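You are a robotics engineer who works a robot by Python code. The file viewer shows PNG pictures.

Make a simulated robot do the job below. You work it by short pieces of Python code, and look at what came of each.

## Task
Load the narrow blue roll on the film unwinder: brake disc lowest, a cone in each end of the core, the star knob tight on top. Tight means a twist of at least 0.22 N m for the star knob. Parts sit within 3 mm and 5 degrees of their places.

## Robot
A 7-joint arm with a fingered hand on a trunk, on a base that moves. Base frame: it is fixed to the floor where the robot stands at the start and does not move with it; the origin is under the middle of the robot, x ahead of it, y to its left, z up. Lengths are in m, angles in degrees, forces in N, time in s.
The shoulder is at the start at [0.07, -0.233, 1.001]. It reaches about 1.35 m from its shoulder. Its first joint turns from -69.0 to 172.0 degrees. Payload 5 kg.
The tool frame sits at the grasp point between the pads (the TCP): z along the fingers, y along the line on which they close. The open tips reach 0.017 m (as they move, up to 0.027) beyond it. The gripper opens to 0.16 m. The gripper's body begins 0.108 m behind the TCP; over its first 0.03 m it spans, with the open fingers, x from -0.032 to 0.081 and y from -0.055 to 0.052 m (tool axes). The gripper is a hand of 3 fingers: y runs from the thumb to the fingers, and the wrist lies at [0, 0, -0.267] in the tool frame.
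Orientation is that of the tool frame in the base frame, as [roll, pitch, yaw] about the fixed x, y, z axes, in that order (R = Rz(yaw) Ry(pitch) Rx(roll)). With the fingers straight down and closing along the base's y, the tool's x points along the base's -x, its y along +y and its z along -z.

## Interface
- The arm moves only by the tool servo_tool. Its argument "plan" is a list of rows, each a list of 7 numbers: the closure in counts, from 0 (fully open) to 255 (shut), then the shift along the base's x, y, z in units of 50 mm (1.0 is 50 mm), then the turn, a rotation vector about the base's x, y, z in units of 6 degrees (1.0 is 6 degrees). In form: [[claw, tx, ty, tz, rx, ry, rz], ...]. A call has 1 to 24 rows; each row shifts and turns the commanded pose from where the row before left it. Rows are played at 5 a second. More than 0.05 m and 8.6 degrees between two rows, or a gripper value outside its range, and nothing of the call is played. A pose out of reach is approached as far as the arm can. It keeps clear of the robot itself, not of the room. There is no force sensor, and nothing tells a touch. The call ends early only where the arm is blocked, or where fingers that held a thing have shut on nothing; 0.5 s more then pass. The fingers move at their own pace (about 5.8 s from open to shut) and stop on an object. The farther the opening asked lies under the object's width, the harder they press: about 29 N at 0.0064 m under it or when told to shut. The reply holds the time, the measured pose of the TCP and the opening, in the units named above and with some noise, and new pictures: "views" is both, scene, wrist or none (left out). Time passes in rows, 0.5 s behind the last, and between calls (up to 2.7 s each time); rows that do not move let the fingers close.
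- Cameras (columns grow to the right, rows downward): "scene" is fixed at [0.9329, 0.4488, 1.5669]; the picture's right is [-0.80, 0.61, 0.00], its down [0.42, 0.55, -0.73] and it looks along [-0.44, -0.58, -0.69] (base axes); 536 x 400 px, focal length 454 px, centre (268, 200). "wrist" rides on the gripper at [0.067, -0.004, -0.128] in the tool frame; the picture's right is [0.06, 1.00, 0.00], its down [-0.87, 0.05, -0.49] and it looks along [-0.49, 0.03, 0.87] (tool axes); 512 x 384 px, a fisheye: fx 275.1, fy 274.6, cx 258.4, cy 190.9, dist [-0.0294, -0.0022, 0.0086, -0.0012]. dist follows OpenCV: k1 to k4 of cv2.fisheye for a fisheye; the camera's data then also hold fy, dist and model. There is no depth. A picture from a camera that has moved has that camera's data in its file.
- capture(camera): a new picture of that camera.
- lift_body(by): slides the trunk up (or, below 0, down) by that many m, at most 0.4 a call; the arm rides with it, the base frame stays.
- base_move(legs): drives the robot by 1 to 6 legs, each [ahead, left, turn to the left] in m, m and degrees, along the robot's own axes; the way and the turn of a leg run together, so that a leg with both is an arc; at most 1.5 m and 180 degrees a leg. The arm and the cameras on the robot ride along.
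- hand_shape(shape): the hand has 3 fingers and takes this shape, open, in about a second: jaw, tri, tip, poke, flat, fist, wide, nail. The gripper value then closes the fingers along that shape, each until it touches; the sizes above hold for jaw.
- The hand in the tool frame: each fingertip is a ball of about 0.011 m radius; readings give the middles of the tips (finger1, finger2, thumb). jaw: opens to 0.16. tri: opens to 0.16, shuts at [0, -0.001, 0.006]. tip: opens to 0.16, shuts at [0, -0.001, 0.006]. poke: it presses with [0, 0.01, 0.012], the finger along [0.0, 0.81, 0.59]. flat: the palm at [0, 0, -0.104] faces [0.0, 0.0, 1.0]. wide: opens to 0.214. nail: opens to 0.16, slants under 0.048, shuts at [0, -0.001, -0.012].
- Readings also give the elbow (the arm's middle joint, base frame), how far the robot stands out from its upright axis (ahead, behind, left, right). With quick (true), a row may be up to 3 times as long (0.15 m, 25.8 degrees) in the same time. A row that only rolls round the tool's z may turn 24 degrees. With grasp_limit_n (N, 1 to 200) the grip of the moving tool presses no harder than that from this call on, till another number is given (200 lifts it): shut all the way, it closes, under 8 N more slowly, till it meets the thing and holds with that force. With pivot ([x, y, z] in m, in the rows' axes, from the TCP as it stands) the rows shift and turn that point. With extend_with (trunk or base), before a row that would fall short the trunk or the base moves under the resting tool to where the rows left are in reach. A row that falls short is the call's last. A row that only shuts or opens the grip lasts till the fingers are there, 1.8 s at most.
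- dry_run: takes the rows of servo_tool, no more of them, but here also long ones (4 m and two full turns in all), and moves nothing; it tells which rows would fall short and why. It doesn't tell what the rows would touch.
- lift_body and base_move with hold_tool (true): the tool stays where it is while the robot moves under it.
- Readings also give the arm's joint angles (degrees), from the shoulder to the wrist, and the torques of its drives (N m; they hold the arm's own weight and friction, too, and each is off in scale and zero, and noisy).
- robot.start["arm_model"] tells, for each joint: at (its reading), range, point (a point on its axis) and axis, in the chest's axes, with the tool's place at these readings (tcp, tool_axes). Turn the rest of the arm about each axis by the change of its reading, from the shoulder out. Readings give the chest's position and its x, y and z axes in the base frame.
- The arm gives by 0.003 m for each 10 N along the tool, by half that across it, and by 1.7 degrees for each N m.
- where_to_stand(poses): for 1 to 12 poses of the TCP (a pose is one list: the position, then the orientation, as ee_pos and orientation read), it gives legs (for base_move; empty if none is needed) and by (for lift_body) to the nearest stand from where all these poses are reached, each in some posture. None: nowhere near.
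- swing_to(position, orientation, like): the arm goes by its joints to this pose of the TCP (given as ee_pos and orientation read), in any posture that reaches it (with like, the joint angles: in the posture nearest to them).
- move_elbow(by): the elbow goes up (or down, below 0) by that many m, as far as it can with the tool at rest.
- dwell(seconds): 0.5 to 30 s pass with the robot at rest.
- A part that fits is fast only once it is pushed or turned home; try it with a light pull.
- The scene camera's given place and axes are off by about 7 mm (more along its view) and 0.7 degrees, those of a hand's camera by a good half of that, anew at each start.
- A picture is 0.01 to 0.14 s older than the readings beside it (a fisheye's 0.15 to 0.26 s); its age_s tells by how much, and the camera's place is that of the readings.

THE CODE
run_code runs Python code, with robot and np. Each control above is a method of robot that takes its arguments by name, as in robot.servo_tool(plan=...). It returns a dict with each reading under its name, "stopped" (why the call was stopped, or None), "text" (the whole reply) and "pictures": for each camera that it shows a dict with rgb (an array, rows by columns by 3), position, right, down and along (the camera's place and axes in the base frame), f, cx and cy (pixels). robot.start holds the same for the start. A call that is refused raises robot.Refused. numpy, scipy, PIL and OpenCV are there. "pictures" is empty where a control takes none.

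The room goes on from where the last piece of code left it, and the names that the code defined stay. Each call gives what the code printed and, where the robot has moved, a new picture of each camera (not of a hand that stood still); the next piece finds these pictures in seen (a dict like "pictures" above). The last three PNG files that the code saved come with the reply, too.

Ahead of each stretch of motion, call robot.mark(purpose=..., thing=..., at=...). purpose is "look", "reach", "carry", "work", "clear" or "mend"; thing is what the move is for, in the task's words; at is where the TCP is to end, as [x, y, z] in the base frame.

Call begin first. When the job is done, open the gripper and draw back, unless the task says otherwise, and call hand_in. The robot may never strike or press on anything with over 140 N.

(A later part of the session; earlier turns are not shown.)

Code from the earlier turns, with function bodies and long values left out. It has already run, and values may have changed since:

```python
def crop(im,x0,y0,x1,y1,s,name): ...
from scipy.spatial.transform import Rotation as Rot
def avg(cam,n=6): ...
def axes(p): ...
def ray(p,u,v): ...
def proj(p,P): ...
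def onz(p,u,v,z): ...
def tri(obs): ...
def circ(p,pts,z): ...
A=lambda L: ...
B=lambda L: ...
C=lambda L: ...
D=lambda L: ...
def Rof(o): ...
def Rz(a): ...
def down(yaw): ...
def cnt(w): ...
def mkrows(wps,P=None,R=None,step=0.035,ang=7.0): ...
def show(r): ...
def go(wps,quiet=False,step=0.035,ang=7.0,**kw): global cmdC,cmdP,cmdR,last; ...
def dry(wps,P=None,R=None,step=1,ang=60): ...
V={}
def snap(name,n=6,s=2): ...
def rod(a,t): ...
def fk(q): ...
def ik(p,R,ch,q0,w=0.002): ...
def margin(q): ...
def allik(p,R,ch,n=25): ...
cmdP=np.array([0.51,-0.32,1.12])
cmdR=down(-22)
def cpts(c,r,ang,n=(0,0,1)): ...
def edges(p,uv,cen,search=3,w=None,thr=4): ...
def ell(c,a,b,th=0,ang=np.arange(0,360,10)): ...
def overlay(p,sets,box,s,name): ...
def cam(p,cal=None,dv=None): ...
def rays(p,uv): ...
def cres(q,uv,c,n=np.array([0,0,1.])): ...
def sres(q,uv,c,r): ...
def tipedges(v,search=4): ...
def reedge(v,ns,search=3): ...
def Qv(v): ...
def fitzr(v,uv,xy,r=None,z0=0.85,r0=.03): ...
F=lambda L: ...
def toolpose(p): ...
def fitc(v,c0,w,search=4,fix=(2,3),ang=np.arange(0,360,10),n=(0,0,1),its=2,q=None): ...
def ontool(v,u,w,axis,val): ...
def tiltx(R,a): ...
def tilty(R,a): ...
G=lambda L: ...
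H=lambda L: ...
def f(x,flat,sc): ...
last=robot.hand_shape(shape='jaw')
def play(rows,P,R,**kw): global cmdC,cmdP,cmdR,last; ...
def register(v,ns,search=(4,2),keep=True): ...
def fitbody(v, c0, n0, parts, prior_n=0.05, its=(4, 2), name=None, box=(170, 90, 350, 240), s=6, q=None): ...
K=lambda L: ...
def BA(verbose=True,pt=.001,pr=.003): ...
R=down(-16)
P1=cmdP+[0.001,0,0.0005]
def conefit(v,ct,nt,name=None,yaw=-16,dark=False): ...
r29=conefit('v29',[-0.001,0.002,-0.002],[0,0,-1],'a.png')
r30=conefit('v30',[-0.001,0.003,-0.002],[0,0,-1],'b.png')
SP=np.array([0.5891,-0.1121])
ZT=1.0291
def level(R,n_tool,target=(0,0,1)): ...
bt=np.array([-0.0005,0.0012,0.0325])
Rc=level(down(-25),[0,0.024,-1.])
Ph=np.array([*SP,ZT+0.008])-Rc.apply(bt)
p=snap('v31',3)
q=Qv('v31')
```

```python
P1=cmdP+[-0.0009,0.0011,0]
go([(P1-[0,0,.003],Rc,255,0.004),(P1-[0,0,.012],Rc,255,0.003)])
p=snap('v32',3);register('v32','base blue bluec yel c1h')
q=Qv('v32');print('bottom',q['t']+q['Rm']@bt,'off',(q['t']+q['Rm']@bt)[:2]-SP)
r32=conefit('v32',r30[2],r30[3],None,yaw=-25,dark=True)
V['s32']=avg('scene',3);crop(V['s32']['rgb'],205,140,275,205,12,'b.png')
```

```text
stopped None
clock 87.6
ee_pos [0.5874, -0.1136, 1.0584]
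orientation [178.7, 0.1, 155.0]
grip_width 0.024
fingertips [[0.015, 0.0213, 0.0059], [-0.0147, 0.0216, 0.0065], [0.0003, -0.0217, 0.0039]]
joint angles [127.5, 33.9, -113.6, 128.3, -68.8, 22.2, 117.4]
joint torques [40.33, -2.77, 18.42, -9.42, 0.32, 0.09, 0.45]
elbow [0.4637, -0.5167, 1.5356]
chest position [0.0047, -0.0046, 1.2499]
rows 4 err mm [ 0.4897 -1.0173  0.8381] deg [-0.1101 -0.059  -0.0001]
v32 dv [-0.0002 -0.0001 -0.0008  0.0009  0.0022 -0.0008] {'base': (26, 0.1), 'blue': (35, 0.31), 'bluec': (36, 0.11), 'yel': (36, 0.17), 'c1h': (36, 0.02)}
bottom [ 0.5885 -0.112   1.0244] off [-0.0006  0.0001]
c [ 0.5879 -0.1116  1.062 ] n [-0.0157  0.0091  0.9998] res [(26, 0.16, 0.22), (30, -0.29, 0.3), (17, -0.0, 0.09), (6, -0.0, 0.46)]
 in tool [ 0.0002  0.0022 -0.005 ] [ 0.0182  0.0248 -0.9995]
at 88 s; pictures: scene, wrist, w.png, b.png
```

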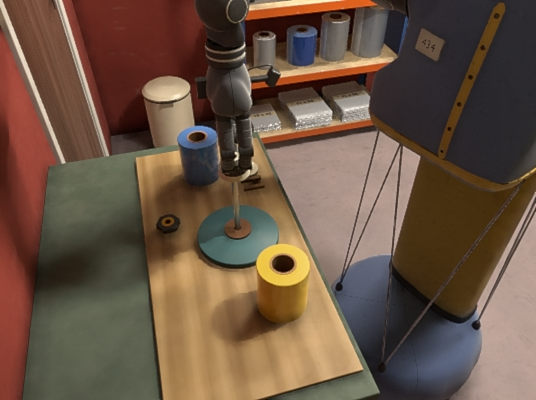

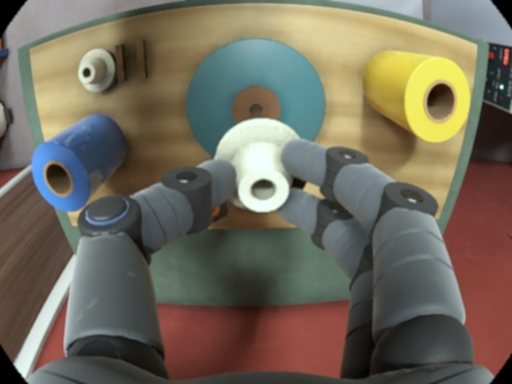

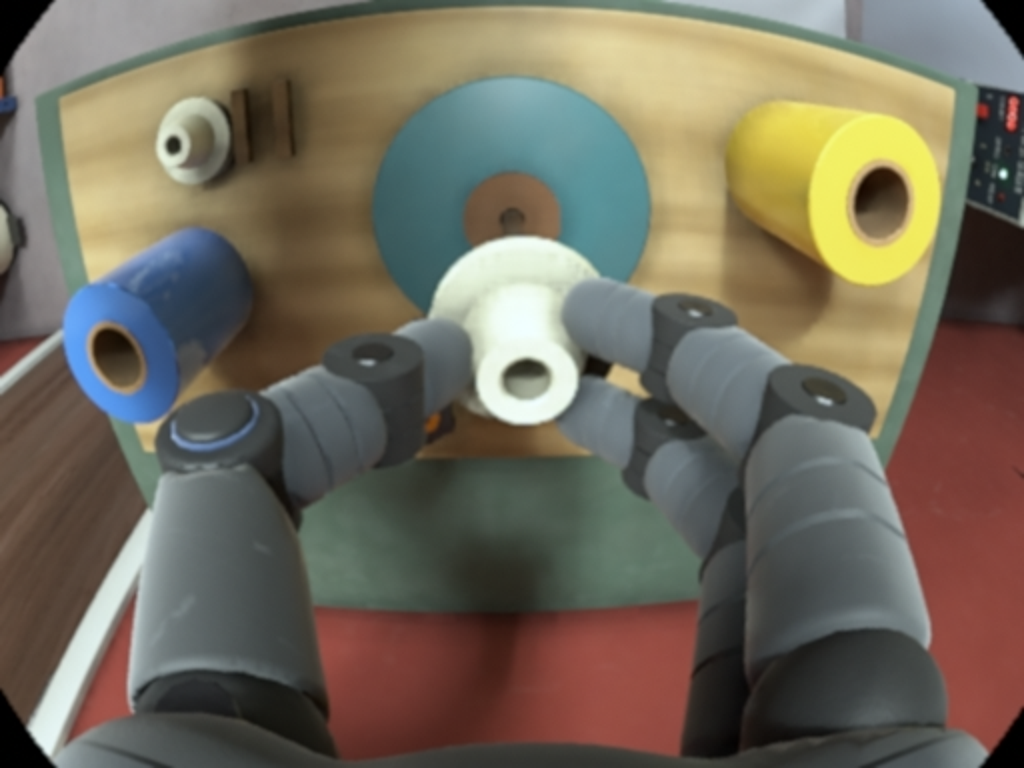

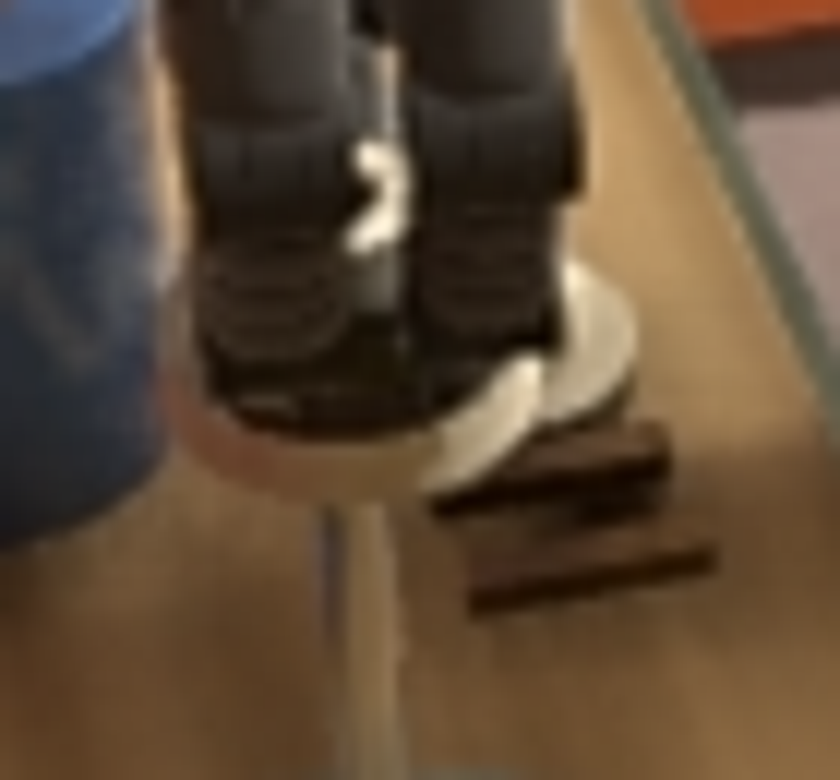

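```python
P1=cmdP+[0.0002,0,0]
go([((*P1[:2],1.051),Rc,255,0.004)])
if last['ee_pos'][2]-cmdP[2]<0.0025:
    go([((*P1[:2],1.015),Rc,255,0.008)])
p=snap('v33',3);register('v33','base blue bluec yel c1h')
q=Qv('v33');print('bottom',q['t']+q['Rm']@bt,'off',(q['t']+q['Rm']@bt)[:2]-SP)
```

```text
stopped None
clock 88.3
ee_pos [0.5886, -0.1137, 1.051]
orientation [178.5, 0.1, 155.1]
grip_width 0.024
fingertips [[0.015, 0.0213, 0.0059], [-0.0147, 0.0216, 0.0065], [0.0003, -0.0217, 0.0039]]
joint angles [127.0, 33.9, -113.7, 128.4, -68.7, 21.5, 117.5]
joint torques [39.67, -3.48, 17.68, -9.11, 0.27, 0.16, 0.44]
elbow [0.4679, -0.5172, 1.5306]
chest position [0.0047, -0.0045, 1.2499]
rows 2 err mm [ 1.4897 -1.1173  0.    ] deg [ 0.0713 -0.1435  0.1001]
stopped None
clock 89.7
ee_pos [0.5875, -0.1134, 1.0153]
orientation [178.5, 0.1, 155.1]
grip_width 0.0239
fingertips [[0.015, 0.0213, 0.0059], [-0.0147, 0.0216, 0.0065], [0.0003, -0.0217, 0.0039]]
joint angles [124.4, 33.4, -115.4, 129.0, -67.2, 17.7, 118.0]
joint torques [41.33, -2.88, 18.24, -9.09, 0.34, 0.03, 0.39]
elbow [0.4802, -0.5128, 1.5133]
chest position [0.0048, -0.0045, 1.2498]
rows 5 err mm [ 0.3897 -0.8173  0.3   ] deg [ 0.0713 -0.1435  0.1001]
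v33 dv [-0.0003  0.0002  0.0012 -0.001   0.0033 -0.0017] {'base': (26, 0.17), 'blue': (35, 0.22), 'bluec': (36, 0.11), 'yel': (36, 0.2), 'c1h': (36, 0.11)}
bottom [ 0.5888 -0.1115  0.9835] off [-0.0003  0.0006]
at 90 s; pictures: scene, wrist, w.png
```

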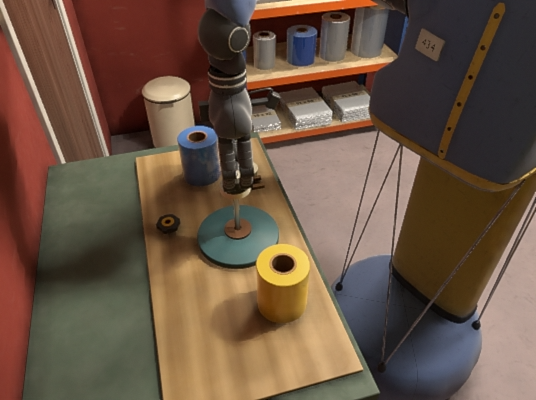

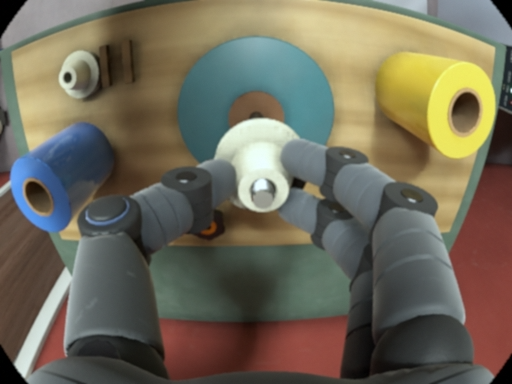

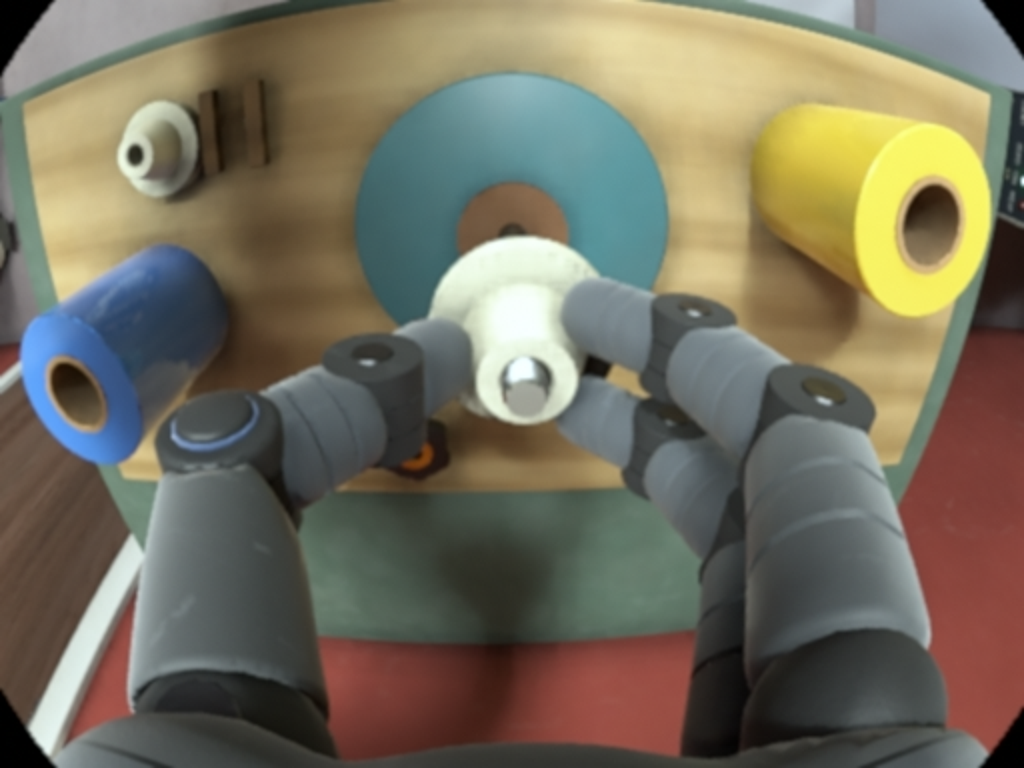

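```python
go([((*P1[:2],0.945),Rc,255,0.014),((*P1[:2],0.931),Rc,255,0.007)])
if not last['stopped']:
    robot.mark(purpose='clear',thing='lower cone',at=[float(P1[0]),float(P1[1]),1.065])
    go([(cmdP,cmdR,cnt(.04))]*2+[((*P1[:2],1.065),down(-25),cnt(.12),0.03)],quiet=True)
    p=snap('v34',3);crop(p['rgb'],170,20,350,190,5,'a.png')
    robot.mark(purpose='reach',thing='blue roll',at=[0.5425,-0.3365,0.925])
    go([((0.552,-0.29,1.04),down(-25),cnt(.12),0.027),((0.5425,-0.3365,0.995),down(-25),cnt(.12),0.022)])
    p=snap('v35',3);V['s35']=avg('scene',3);crop(V['s35']['rgb'],190,160,290,275,8,'b.png')
```

```text
stopped None
clock 91.6
ee_pos [0.5873, -0.1125, 0.9318]
orientation [178.5, 0.2, 155.1]
grip_width 0.0239
fingertips [[0.015, 0.0213, 0.0059], [-0.0147, 0.0216, 0.0065], [-0.0002, -0.0236, 0.0039]]
joint angles [117.5, 32.2, -119.0, 128.9, -64.3, 8.8, 118.0]
joint torques [42.08, -2.12, 19.19, -4.71, 0.78, 0.49, 0.35]
elbow [0.5189, -0.5052, 1.4649]
chest position [0.0054, -0.0044, 1.2511]
rows 7 err mm [0.1897 0.0827 0.8   ] deg [ 0.0291 -0.2341  0.1002]
rows 7 err mm [1.1897 0.6827 0.8   ] deg [ 0.1392 -0.175   0.1002]
stopped None
clock 96.9
ee_pos [0.5428, -0.3355, 0.9938]
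orientation [179.8, -0.1, 155.2]
grip_width 0.1189
fingertips [[0.0153, 0.0697, 0.007], [-0.0148, 0.0702, 0.0071], [0.0, -0.0721, 0.0049]]
joint angles [130.3, 58.2, -124.9, 134.7, -76.4, 14.5, 96.7]
joint torques [31.62, -13.88, 17.67, -6.62, 0.18, 0.26, 0.3]
elbow [0.3303, -0.6969, 1.4435]
chest position [0.0037, -0.0069, 1.2503]
rows 10 err mm [ 0.3  1.  -1.2] deg [0.2235 0.0065 0.1998]
at 97 s; pictures: scene, wrist, a.png, w.png, b.png
```

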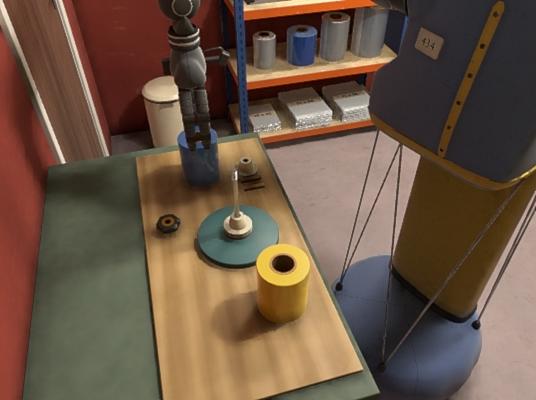

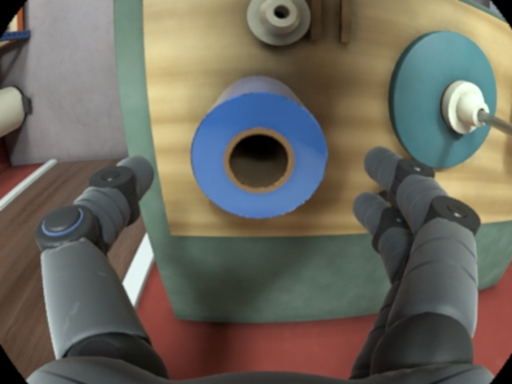

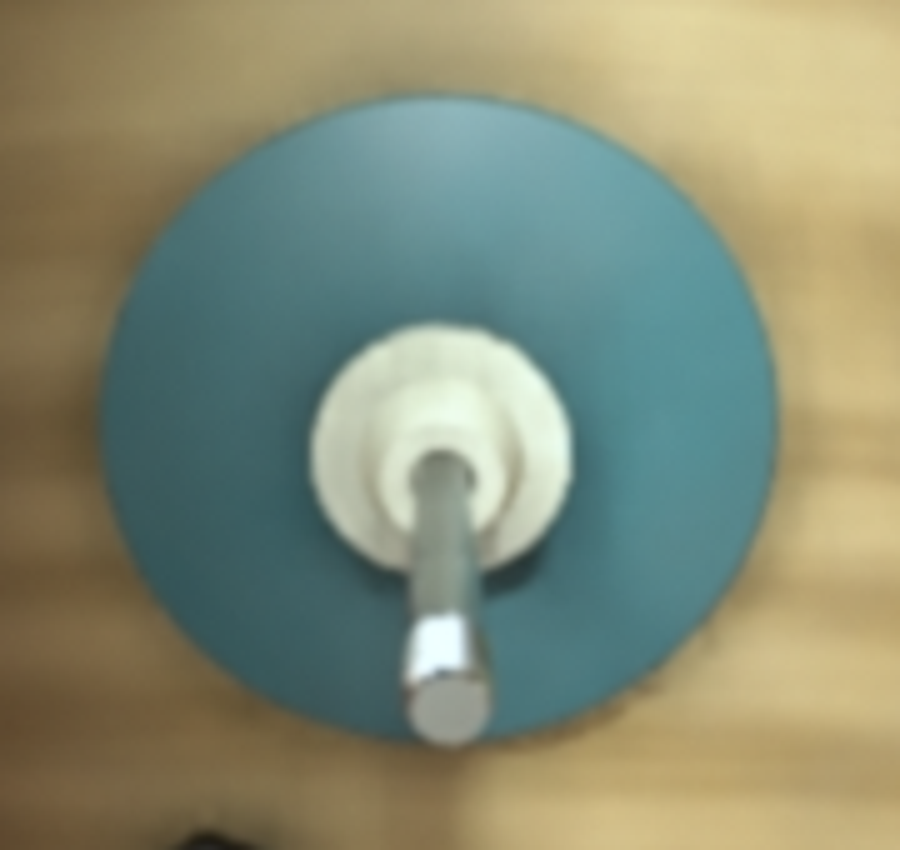

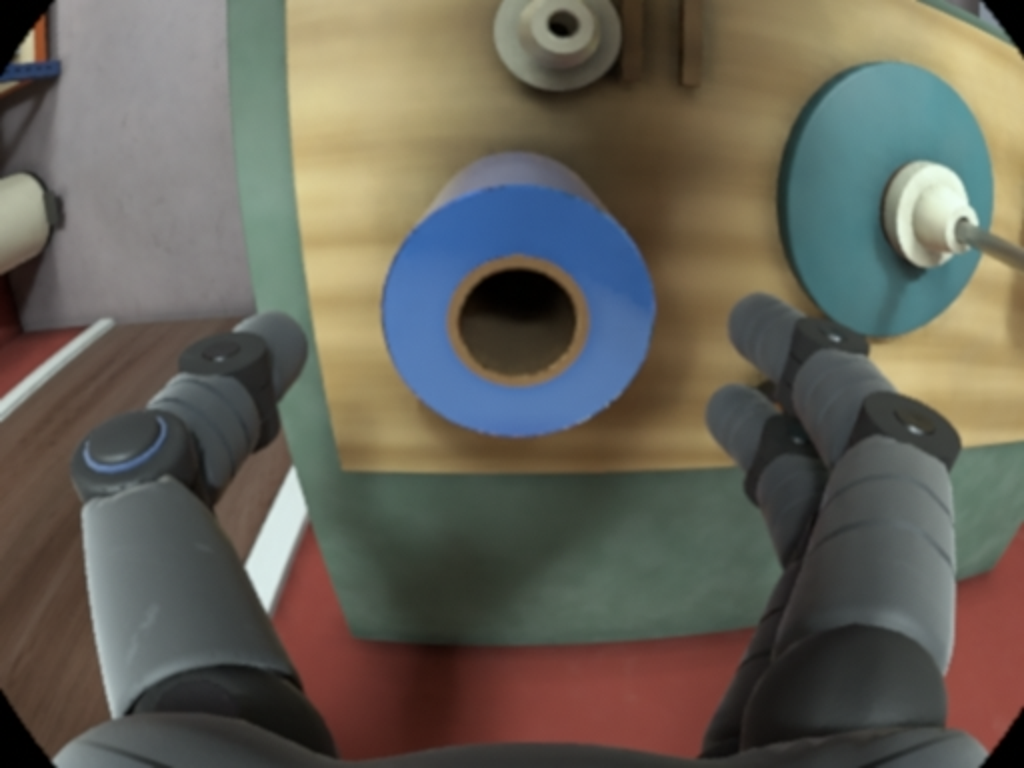

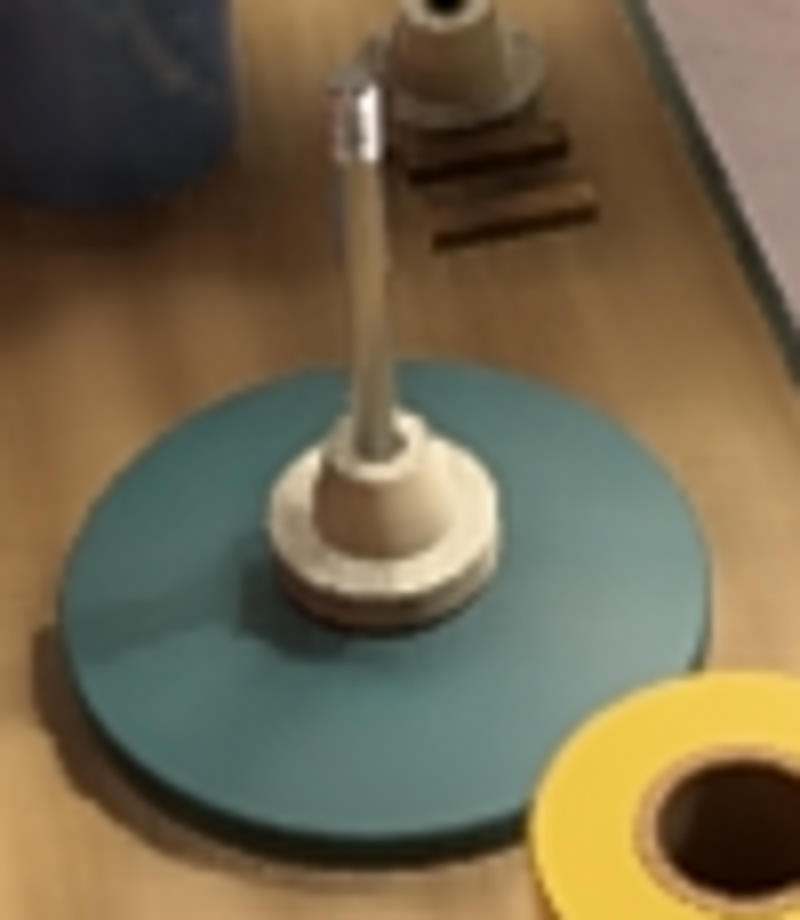

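```python
register('v35','base blue bluec c1h')
print('flange top',fitc('v35',[*SP,.877,.0295],(-.8,-.4,-.3),3,fix=(0,1),ang=np.arange(-30,170,10))[::2], fitc('s35',[*SP,.877,.0295],(-.8,-.4,-.3),3,fix=(0,1))[::2])
R=down(-25);P1=np.array([0.5421,-0.3372,0.929])
dry([(P1,R,100),((0.545,-0.32,1.13),R,100),((*SP,1.135),R,100)])
go([(P1,R,cnt(.11),0.018)],quiet=True)
go([(P1,R,255)]*2,grasp_limit_n=200)
p=snap('v36',2)
```

```text
v35 dv [-0.0013 -0.0007 -0.0001  0.0006  0.0003 -0.0002] {'base': (34, 0.13), 'blue': (36, 0.23), 'bluec': (36, 0.08), 'c1h': (36, 0.33)}
flange top (array([ 0.5891, -0.1121,  0.8754,  0.0312]), 0.9875305039505106) (array([ 0.5891, -0.1121,  0.8879,  0.0299]), 0.33788491054710357)
3 every row is in reach
fingertips at the last pose, as now bent (base frame): [[0.605, -0.042, 1.128], [0.633, -0.055, 1.128], [0.56, -0.178, 1.13]]
rows 4 err mm [ 0.8  0.1 -1.7] deg [-0.0485  0.1329  0.1001]
stopped None
clock 100.4
ee_pos [0.5426, -0.3372, 0.9275]
orientation [-180.0, 0.0, 155.1]
grip_width 0.0799
fingertips [[0.0155, 0.0524, 0.0057], [-0.0147, 0.0536, 0.006], [0.0001, -0.0487, 0.0049]]
joint angles [124.1, 58.1, -127.6, 134.4, -72.7, 6.9, 96.4]
joint torques [32.8, -12.85, 19.43, -4.57, 0.5, 0.03, 0.35]
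elbow [0.3481, -0.6938, 1.4156]
chest position [0.0034, -0.0065, 1.2511]
rows 2 err mm [ 0.5  0.  -1.5] deg [-0.   0.   0.1]
at 100 s; pictures: scene, wrist, w.png
```

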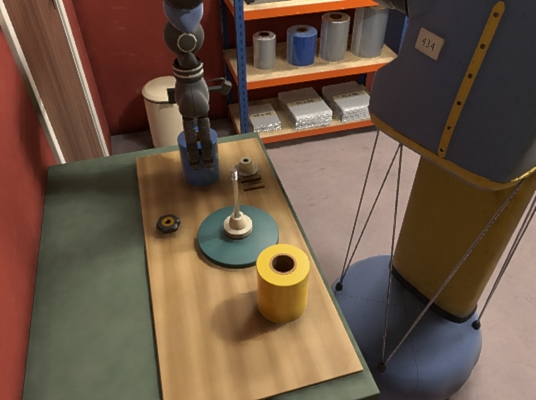

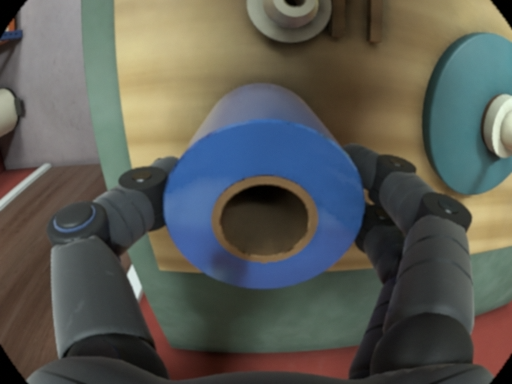

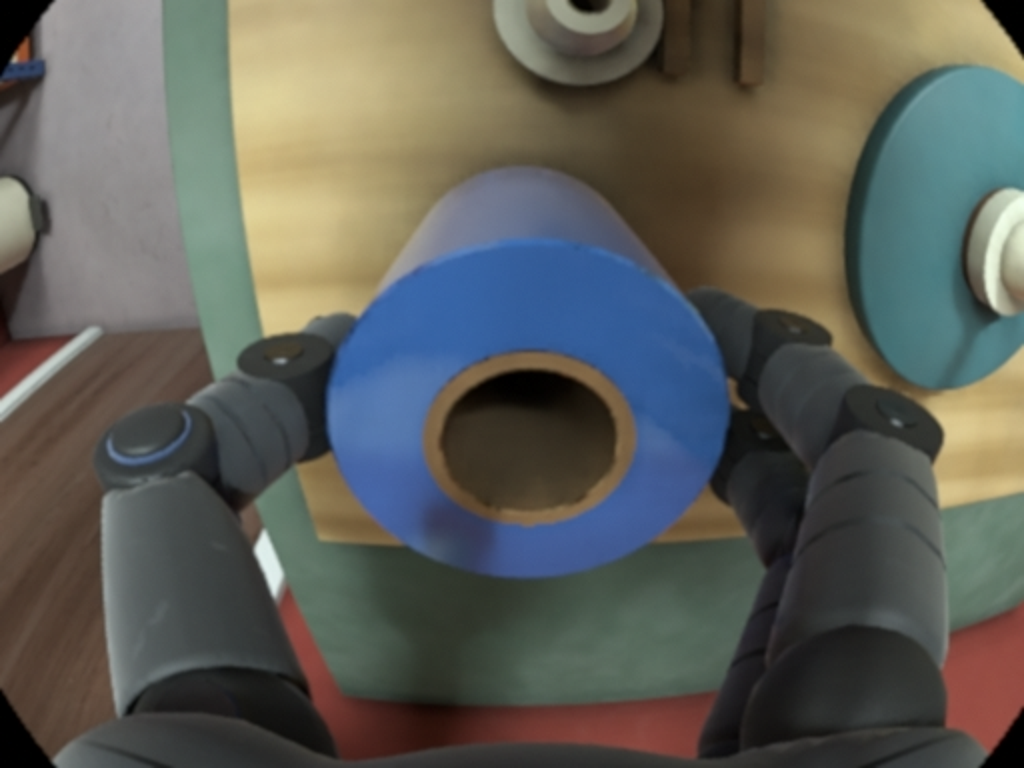

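```python
print(fitzr('s35',[(190+x/8,160+y/8) for x,y in[(268,525),(500,518),(383,597),(300,574),(470,572),(300,465),(465,457)]],SP,.0295),fitzr('s35',[(190+x/8,160+y/8) for x,y in[(380,636),(320,618),(450,614)]],SP,.0285))
print(fitzr('v35',[(x/2,y/2) for x,y in[(897,210),(905,175),(930,161),(910,255),(930,268)]],SP,.0295))
robot.mark(purpose='carry',thing='blue roll',at=[0.588,-0.114,0.958])
go([(P1+[0,0,.02],R,255,0.01)])
p=snap('v37',2)
def rollfit(v,ct,nt=(0,0,-1),name=None,yaw=-25):
    q=Qv(v);c,n=fitbody(v,q['t']+q['Rm']@ct,q['Rm']@nt,[(0,.045,np.arange(-100,101,8)+yaw,(.5,0,-1)),(0,.0232,np.arange(0,360,10),(-.7,0,.7)),(-.11,.045,np.arange(145,216,5)+yaw,(.5,.3,-.8))],prior_n=.1,name=name,box=(140,60,390,310),s=4)
    return c,n,q['Rm'].T@(c-q['t']),q['Rm'].T@n
r36=rollfit('v36',[0,0.002,-0.031]);r37=rollfit('v37',[0,0.002,-0.031],name='a.png')
```

```text
(array([0.8859]), array([-0.6,  0.9, -0.4, -0.7,  0.7, -0.5,  0.3])) (array([0.8723]), array([ 0.3, -0.5,  0.1]))
(array([0.8443]), array([-13.7,  -6.7,   8.1,   6.2,  15.7]))
stopped None
clock 101.3
ee_pos [0.5438, -0.337, 0.9486]
orientation [-180.0, 0.0, 155.2]
grip_width 0.0799
fingertips [[0.0155, 0.0524, 0.0057], [-0.0147, 0.0536, 0.006], [0.0001, -0.0487, 0.0049]]
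joint angles [126.8, 58.0, -127.5, 134.6, -73.5, 9.4, 96.6]
joint torques [34.26, -14.06, 21.43, -6.72, 0.15, 0.32, 0.15]
elbow [0.3413, -0.6959, 1.4255]
chest position [0.0044, -0.0065, 1.2497]
rows 2 err mm [ 1.7  0.2 -0.4] deg [-0.   0.   0.2]
c [ 0.5445 -0.3352  0.9594] n [0.01   0.0016 0.9999] res [(26, -0.33, 0.36), (36, 0.53, 0.53), (14, -0.05, 0.17)]
 in tool [-0.001   0.0024 -0.0322] [-0.0075  0.0061 -1.    ]
c [ 0.5449 -0.3347  0.9804] n [0.0125 0.005  0.9999] res [(26, -0.36, 0.36), (36, 0.49, 0.49), (15, -0.03, 0.13)]
 in tool [-0.0009  0.003  -0.0324] [-0.008   0.0099 -0.9999]
at 101 s; pictures: scene, wrist, w.png, a.png
```

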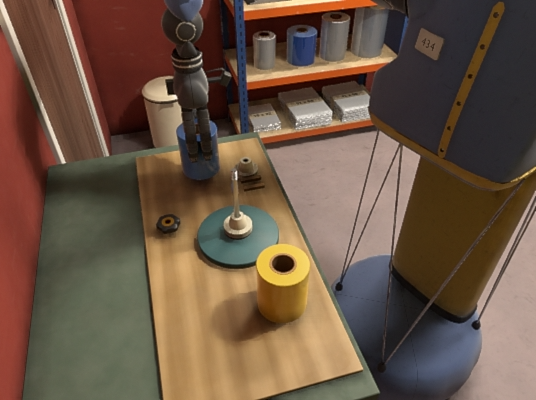

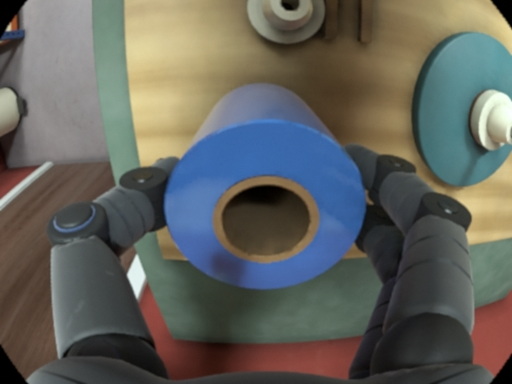

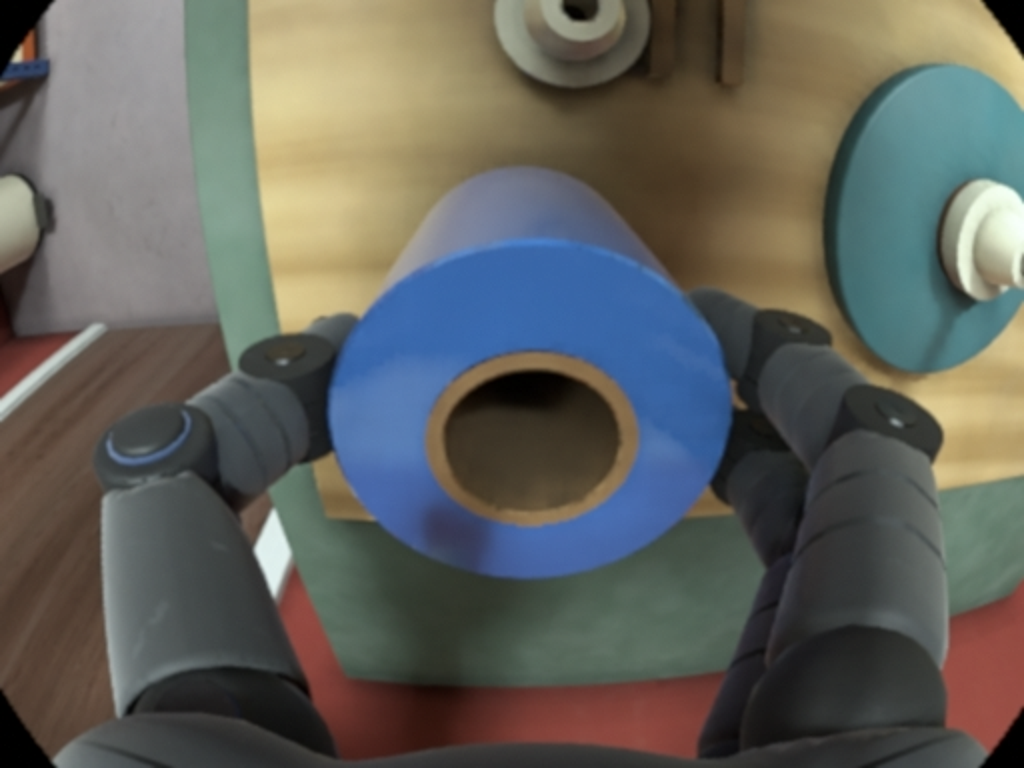

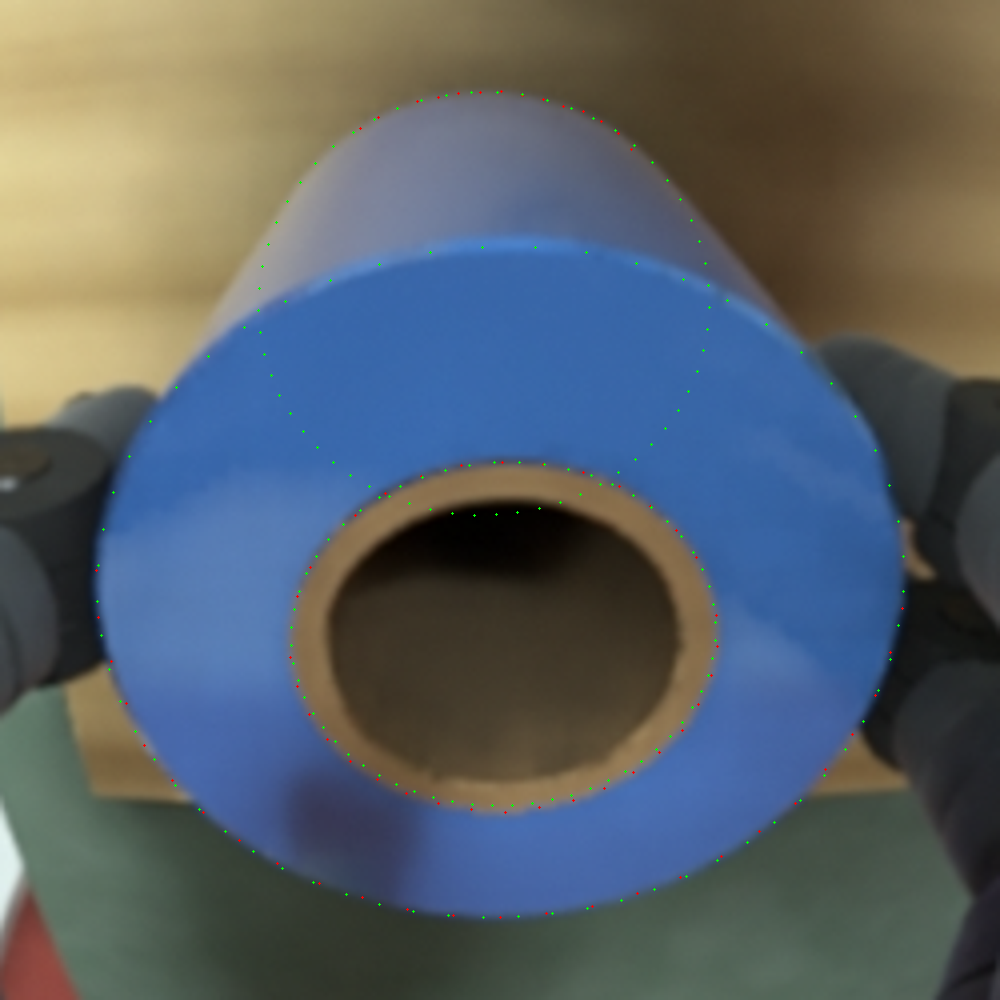

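```python
an=np.arange(0,360,6)
L=[(0.8595,.0848),(0.8595,.0285),(0.8651,.0295),(0.877,.0295),(0.901,.0133),(1.0291,.0052)]
for v,box,s,nm in[('v35',(420,60,512,150),11,'a.png'),('s35',(190,160,290,275),8,'b.png'),('v37',(440,70,512,170),10,'c.png')]:
    q=Qv(v);overlay(V[v],[proj(q,cpts([0.588,-0.1122,z],r,an)) for z,r in L],box,s,nm)
```

```text
at 101 s; pictures: a.png, b.png, c.png
```

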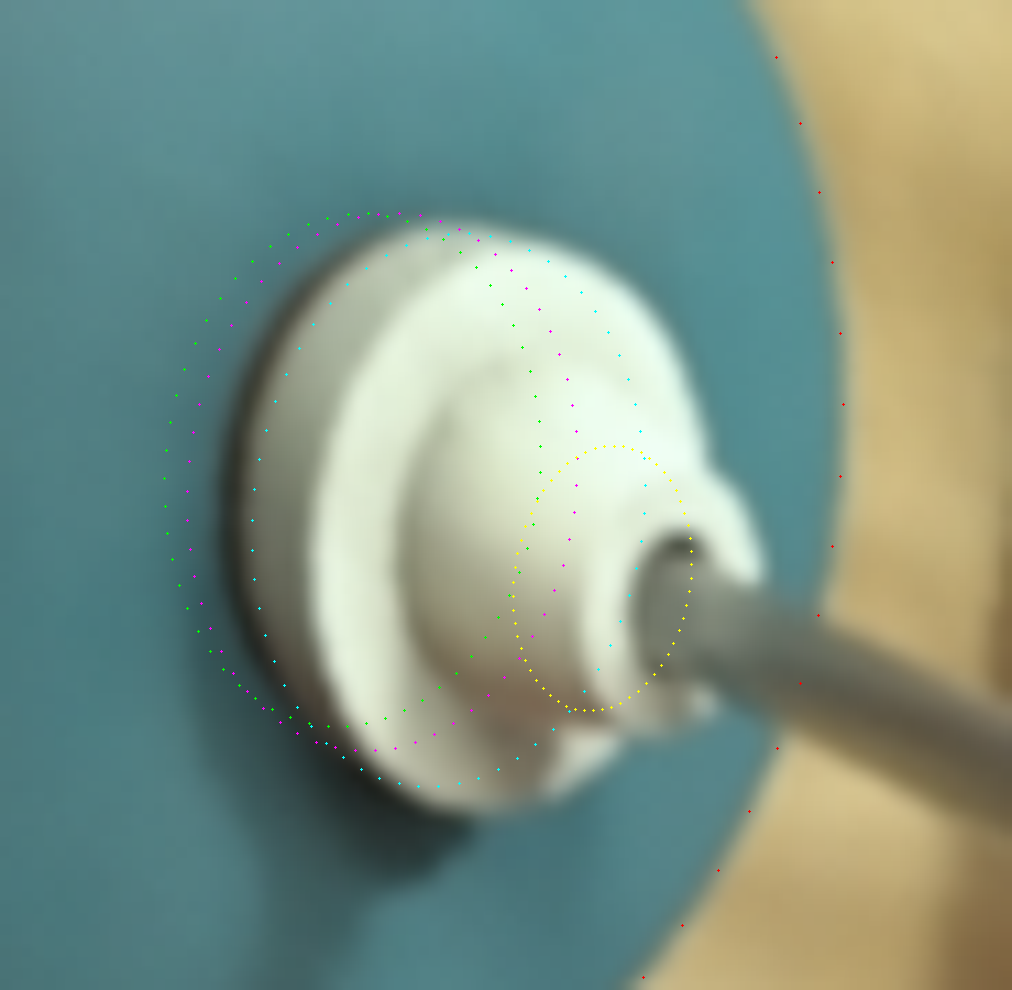

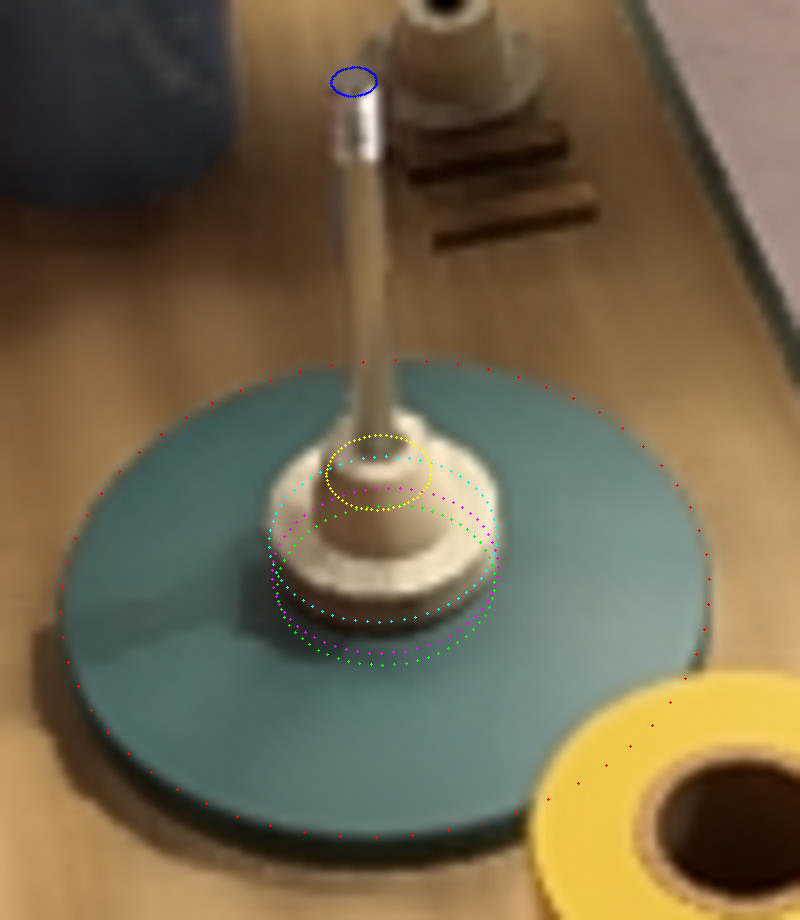

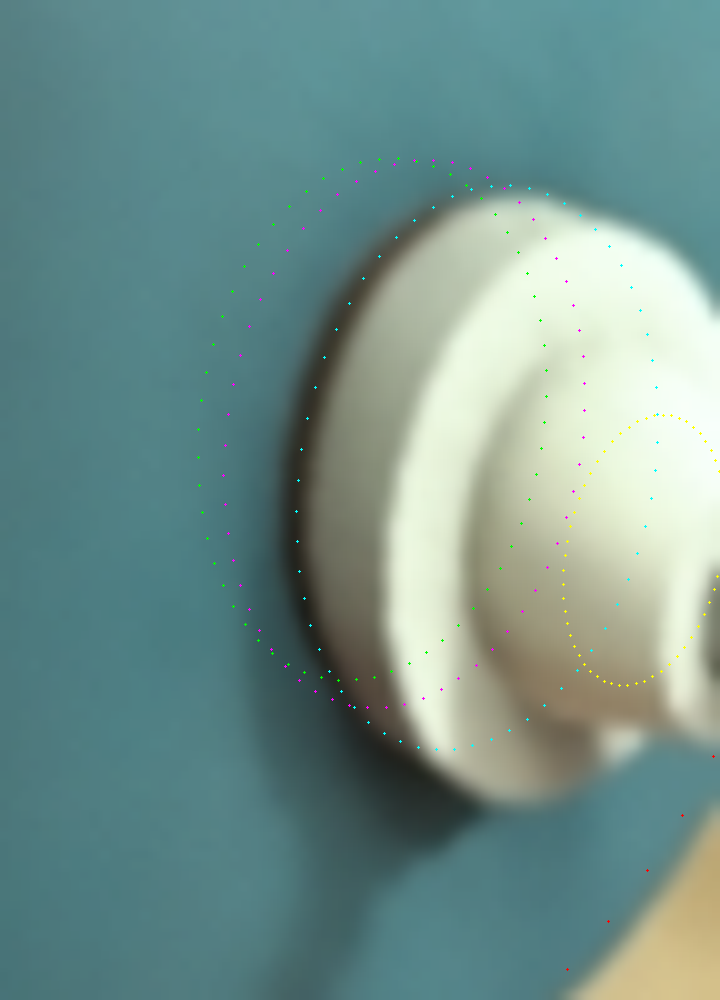

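```python
print('foot',tri([(Qv('sc'),*A([(588,718)])[0]),(Qv('v1'),404,113),(Qv('v3'),10+207/3,288/3)]))
SP=np.array([0.5886,-0.1120])
rb=np.array([-0.0003,0.002,0.079]);Rr=level(down(-25),[-0.003,0.008,-1.]);Pr=np.array([*SP,ZT+0.016])-Rr.apply(rb);print(Pr)
go([((0.545,-0.325,1.05),down(-25),255,0.028),((0.558,-0.26,1.125),Rr,255,0.028),((0.582,-0.145,1.135),Rr,255,0.026),(Pr,Rr,255,0.014)])
p=snap('v38',3);r38=rollfit('v38',r37[2],r37[3]);print('bottom off',(r38[0]-.11*r38[1])[:2]-SP)
```

```text
foot (array([ 0.5888, -0.1112,  0.871 ]), [array([-0., -0.]), array([-0. ,  0.2]), array([ 0.1, -0.3])])
[ 0.587  -0.1142  1.1241]
stopped None
clock 104.9
ee_pos [0.5872, -0.1146, 1.1229]
orientation [179.7, 0.1, 155.0]
grip_width 0.0798
fingertips [[0.0155, 0.0524, 0.0057], [-0.0147, 0.0536, 0.006], [0.0001, -0.0487, 0.0049]]
joint angles [135.2, 32.8, -115.2, 126.2, -68.5, 30.2, 115.7]
joint torques [40.17, -4.12, 19.2, -12.61, 0.59, 0.12, 0.37]
elbow [0.4278, -0.5082, 1.5897]
chest position [0.0052, -0.0039, 1.2491]
rows 16 err mm [ 0.1989 -0.4416 -1.1802] deg [-0.1131  0.1321  0.0003]
c [ 0.5895 -0.1127  1.1554] n [0.0057 0.0015 1.    ] res [(26, -0.3, 0.3), (36, 0.46, 0.46), (15, 0.07, 0.22)]
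 in tool [-0.0008  0.003  -0.0326] [-0.0067  0.0088 -0.9999]
bottom off [ 0.0003 -0.0009]
at 105 s; pictures: scene, wrist, w.png
```

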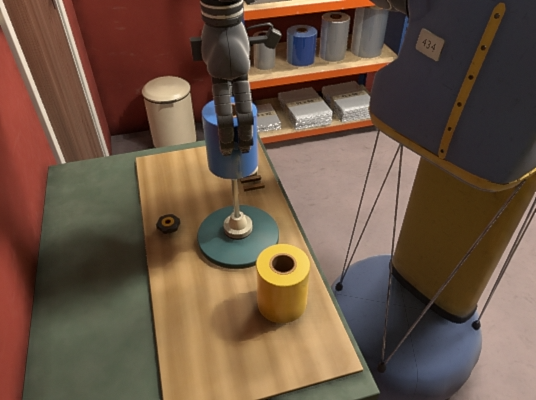

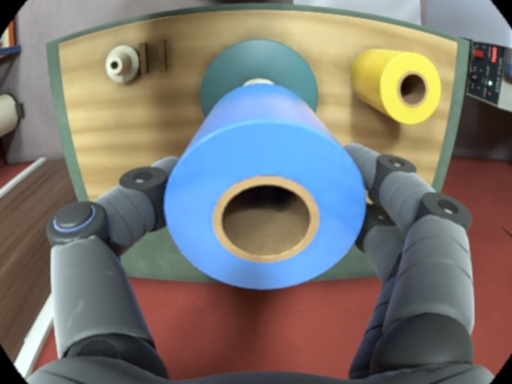

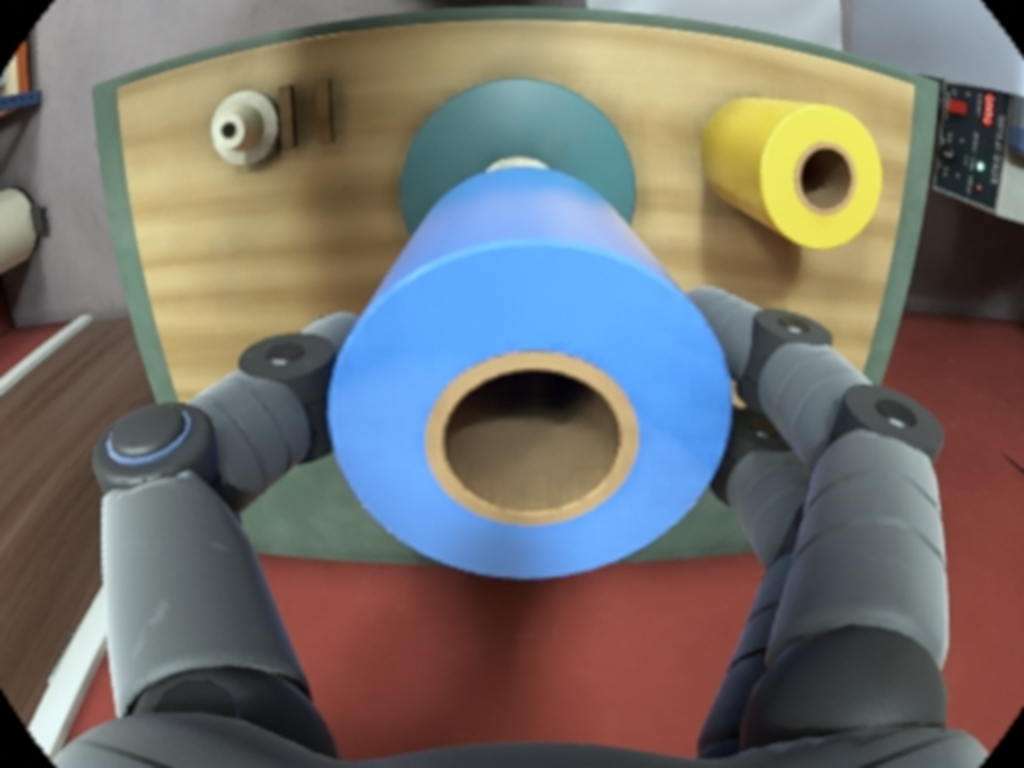

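```python
P1=cmdP+[-0.0003,0.0003,0]
go([((*P1[:2],1.0),Rr,255,0.021),((*P1[:2],0.974),Rr,255,0.009),((*P1[:2],0.966),Rr,255,0.004)])
p=snap('v39',3);register('v39','c1h yel');r39=rollfit('v39',r37[2],r37[3]);print('bottom off',(r39[0]-.11*r39[1])[:2]-SP)
```

```text
stopped None
clock 107.2
ee_pos [0.5882, -0.1147, 0.9663]
orientation [179.6, 0.1, 155.2]
grip_width 0.0798
fingertips [[0.0155, 0.0524, 0.0057], [-0.0147, 0.0536, 0.006], [0.0001, -0.0487, 0.0049]]
joint angles [122.9, 31.2, -120.7, 128.8, -63.1, 13.7, 118.3]
joint torques [40.85, -1.69, 17.58, -7.11, 0.03, -0.14, 0.39]
elbow [0.4985, -0.4971, 1.5016]
chest position [0.0053, -0.0043, 1.2491]
rows 11 err mm [ 1.4989 -0.8416  0.3   ] deg [-0.0227  0.0898  0.2005]
v39 dv [-0.0006  0.0009  0.0028  0.0002  0.0008 -0.0008] {'c1h': (36, 0.16), 'yel': (20, 0.35)}
c [ 0.5894 -0.1122  1.0012] n [ 0.0121 -0.0049  0.9999] res [(26, -0.33, 0.33), (33, 0.29, 0.29), (15, -0.07, 0.09)]
 in tool [-0.001   0.0029 -0.0325] [-0.0134  0.0085 -0.9999]
bottom off [-0.0006  0.0004]
at 107 s; pictures: scene, wrist, w.png
```

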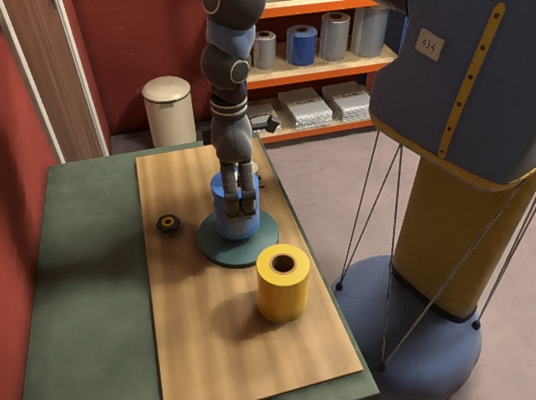

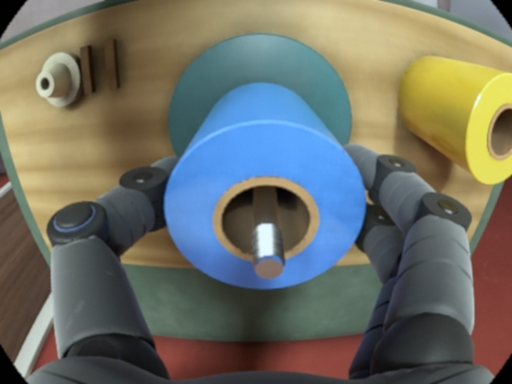

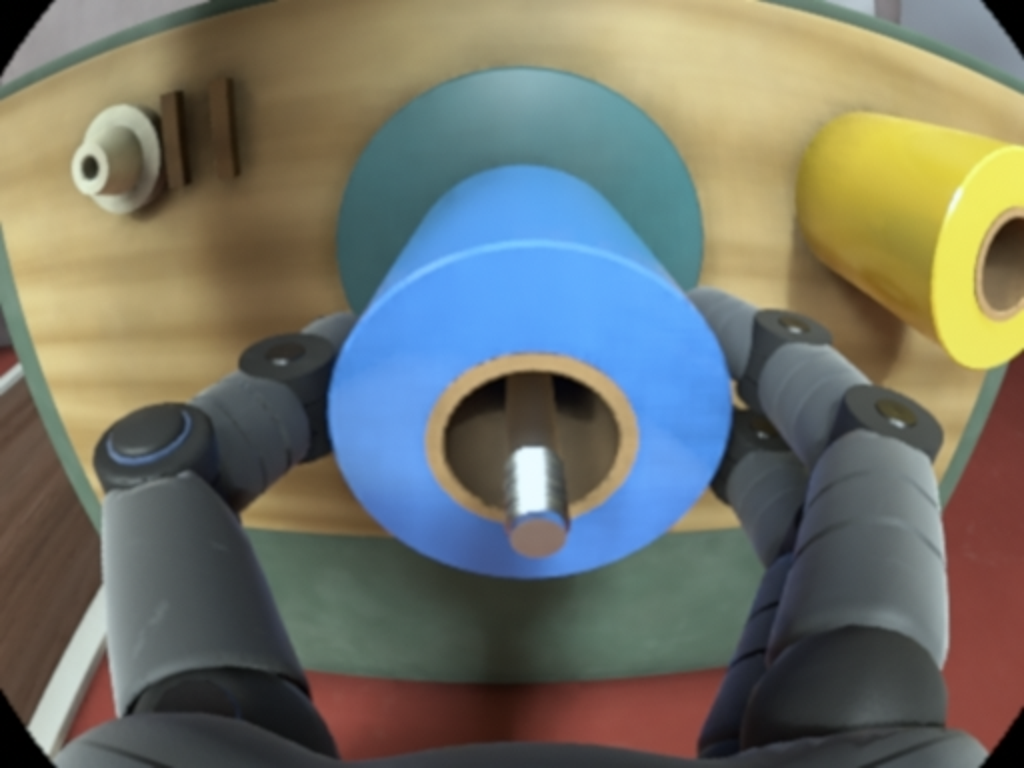

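```python
go([(cmdP+[-0.0005,0.0003,-0.003],Rr,255,0.004)])
p=snap('v40',3);register('v40','c1h yel');r40=rollfit('v40',r37[2],r37[3]);print('bottom off',(r40[0]-.11*r40[1])[:2]-SP)
```

```text
stopped None
clock 107.7
ee_pos [0.5879, -0.1144, 0.9659]
orientation [179.5, 0.2, 155.2]
grip_width 0.0792
fingertips [[0.0155, 0.0524, 0.0057], [-0.0147, 0.0536, 0.006], [0.0001, -0.0487, 0.0049]]
joint angles [122.8, 31.2, -120.6, 128.8, -63.2, 13.5, 118.3]
joint torques [37.5, -3.29, 14.94, -6.48, 0.63, 0.19, 0.44]
elbow [0.4991, -0.4952, 1.5027]
chest position [0.0054, -0.0046, 1.2513]
rows 1 err mm [ 1.6989 -0.8416  2.9   ] deg [ 0.0259 -0.043   0.2008]
v40 dv [-0.0006  0.0003  0.      0.0008 -0.0007 -0.0015] {'c1h': (36, 0.09), 'yel': (19, 0.2)}
c [ 0.589  -0.1124  0.9986] n [ 0.0075 -0.0019  1.    ] res [(26, -0.23, 0.29), (34, 0.2, 0.25), (15, 0.0, 0.09)]
 in tool [-0.0009  0.0031 -0.0329] [-0.0106  0.0116 -0.9999]
bottom off [-0.0005 -0.0002]
at 108 s; pictures: scene, wrist, w.png
```

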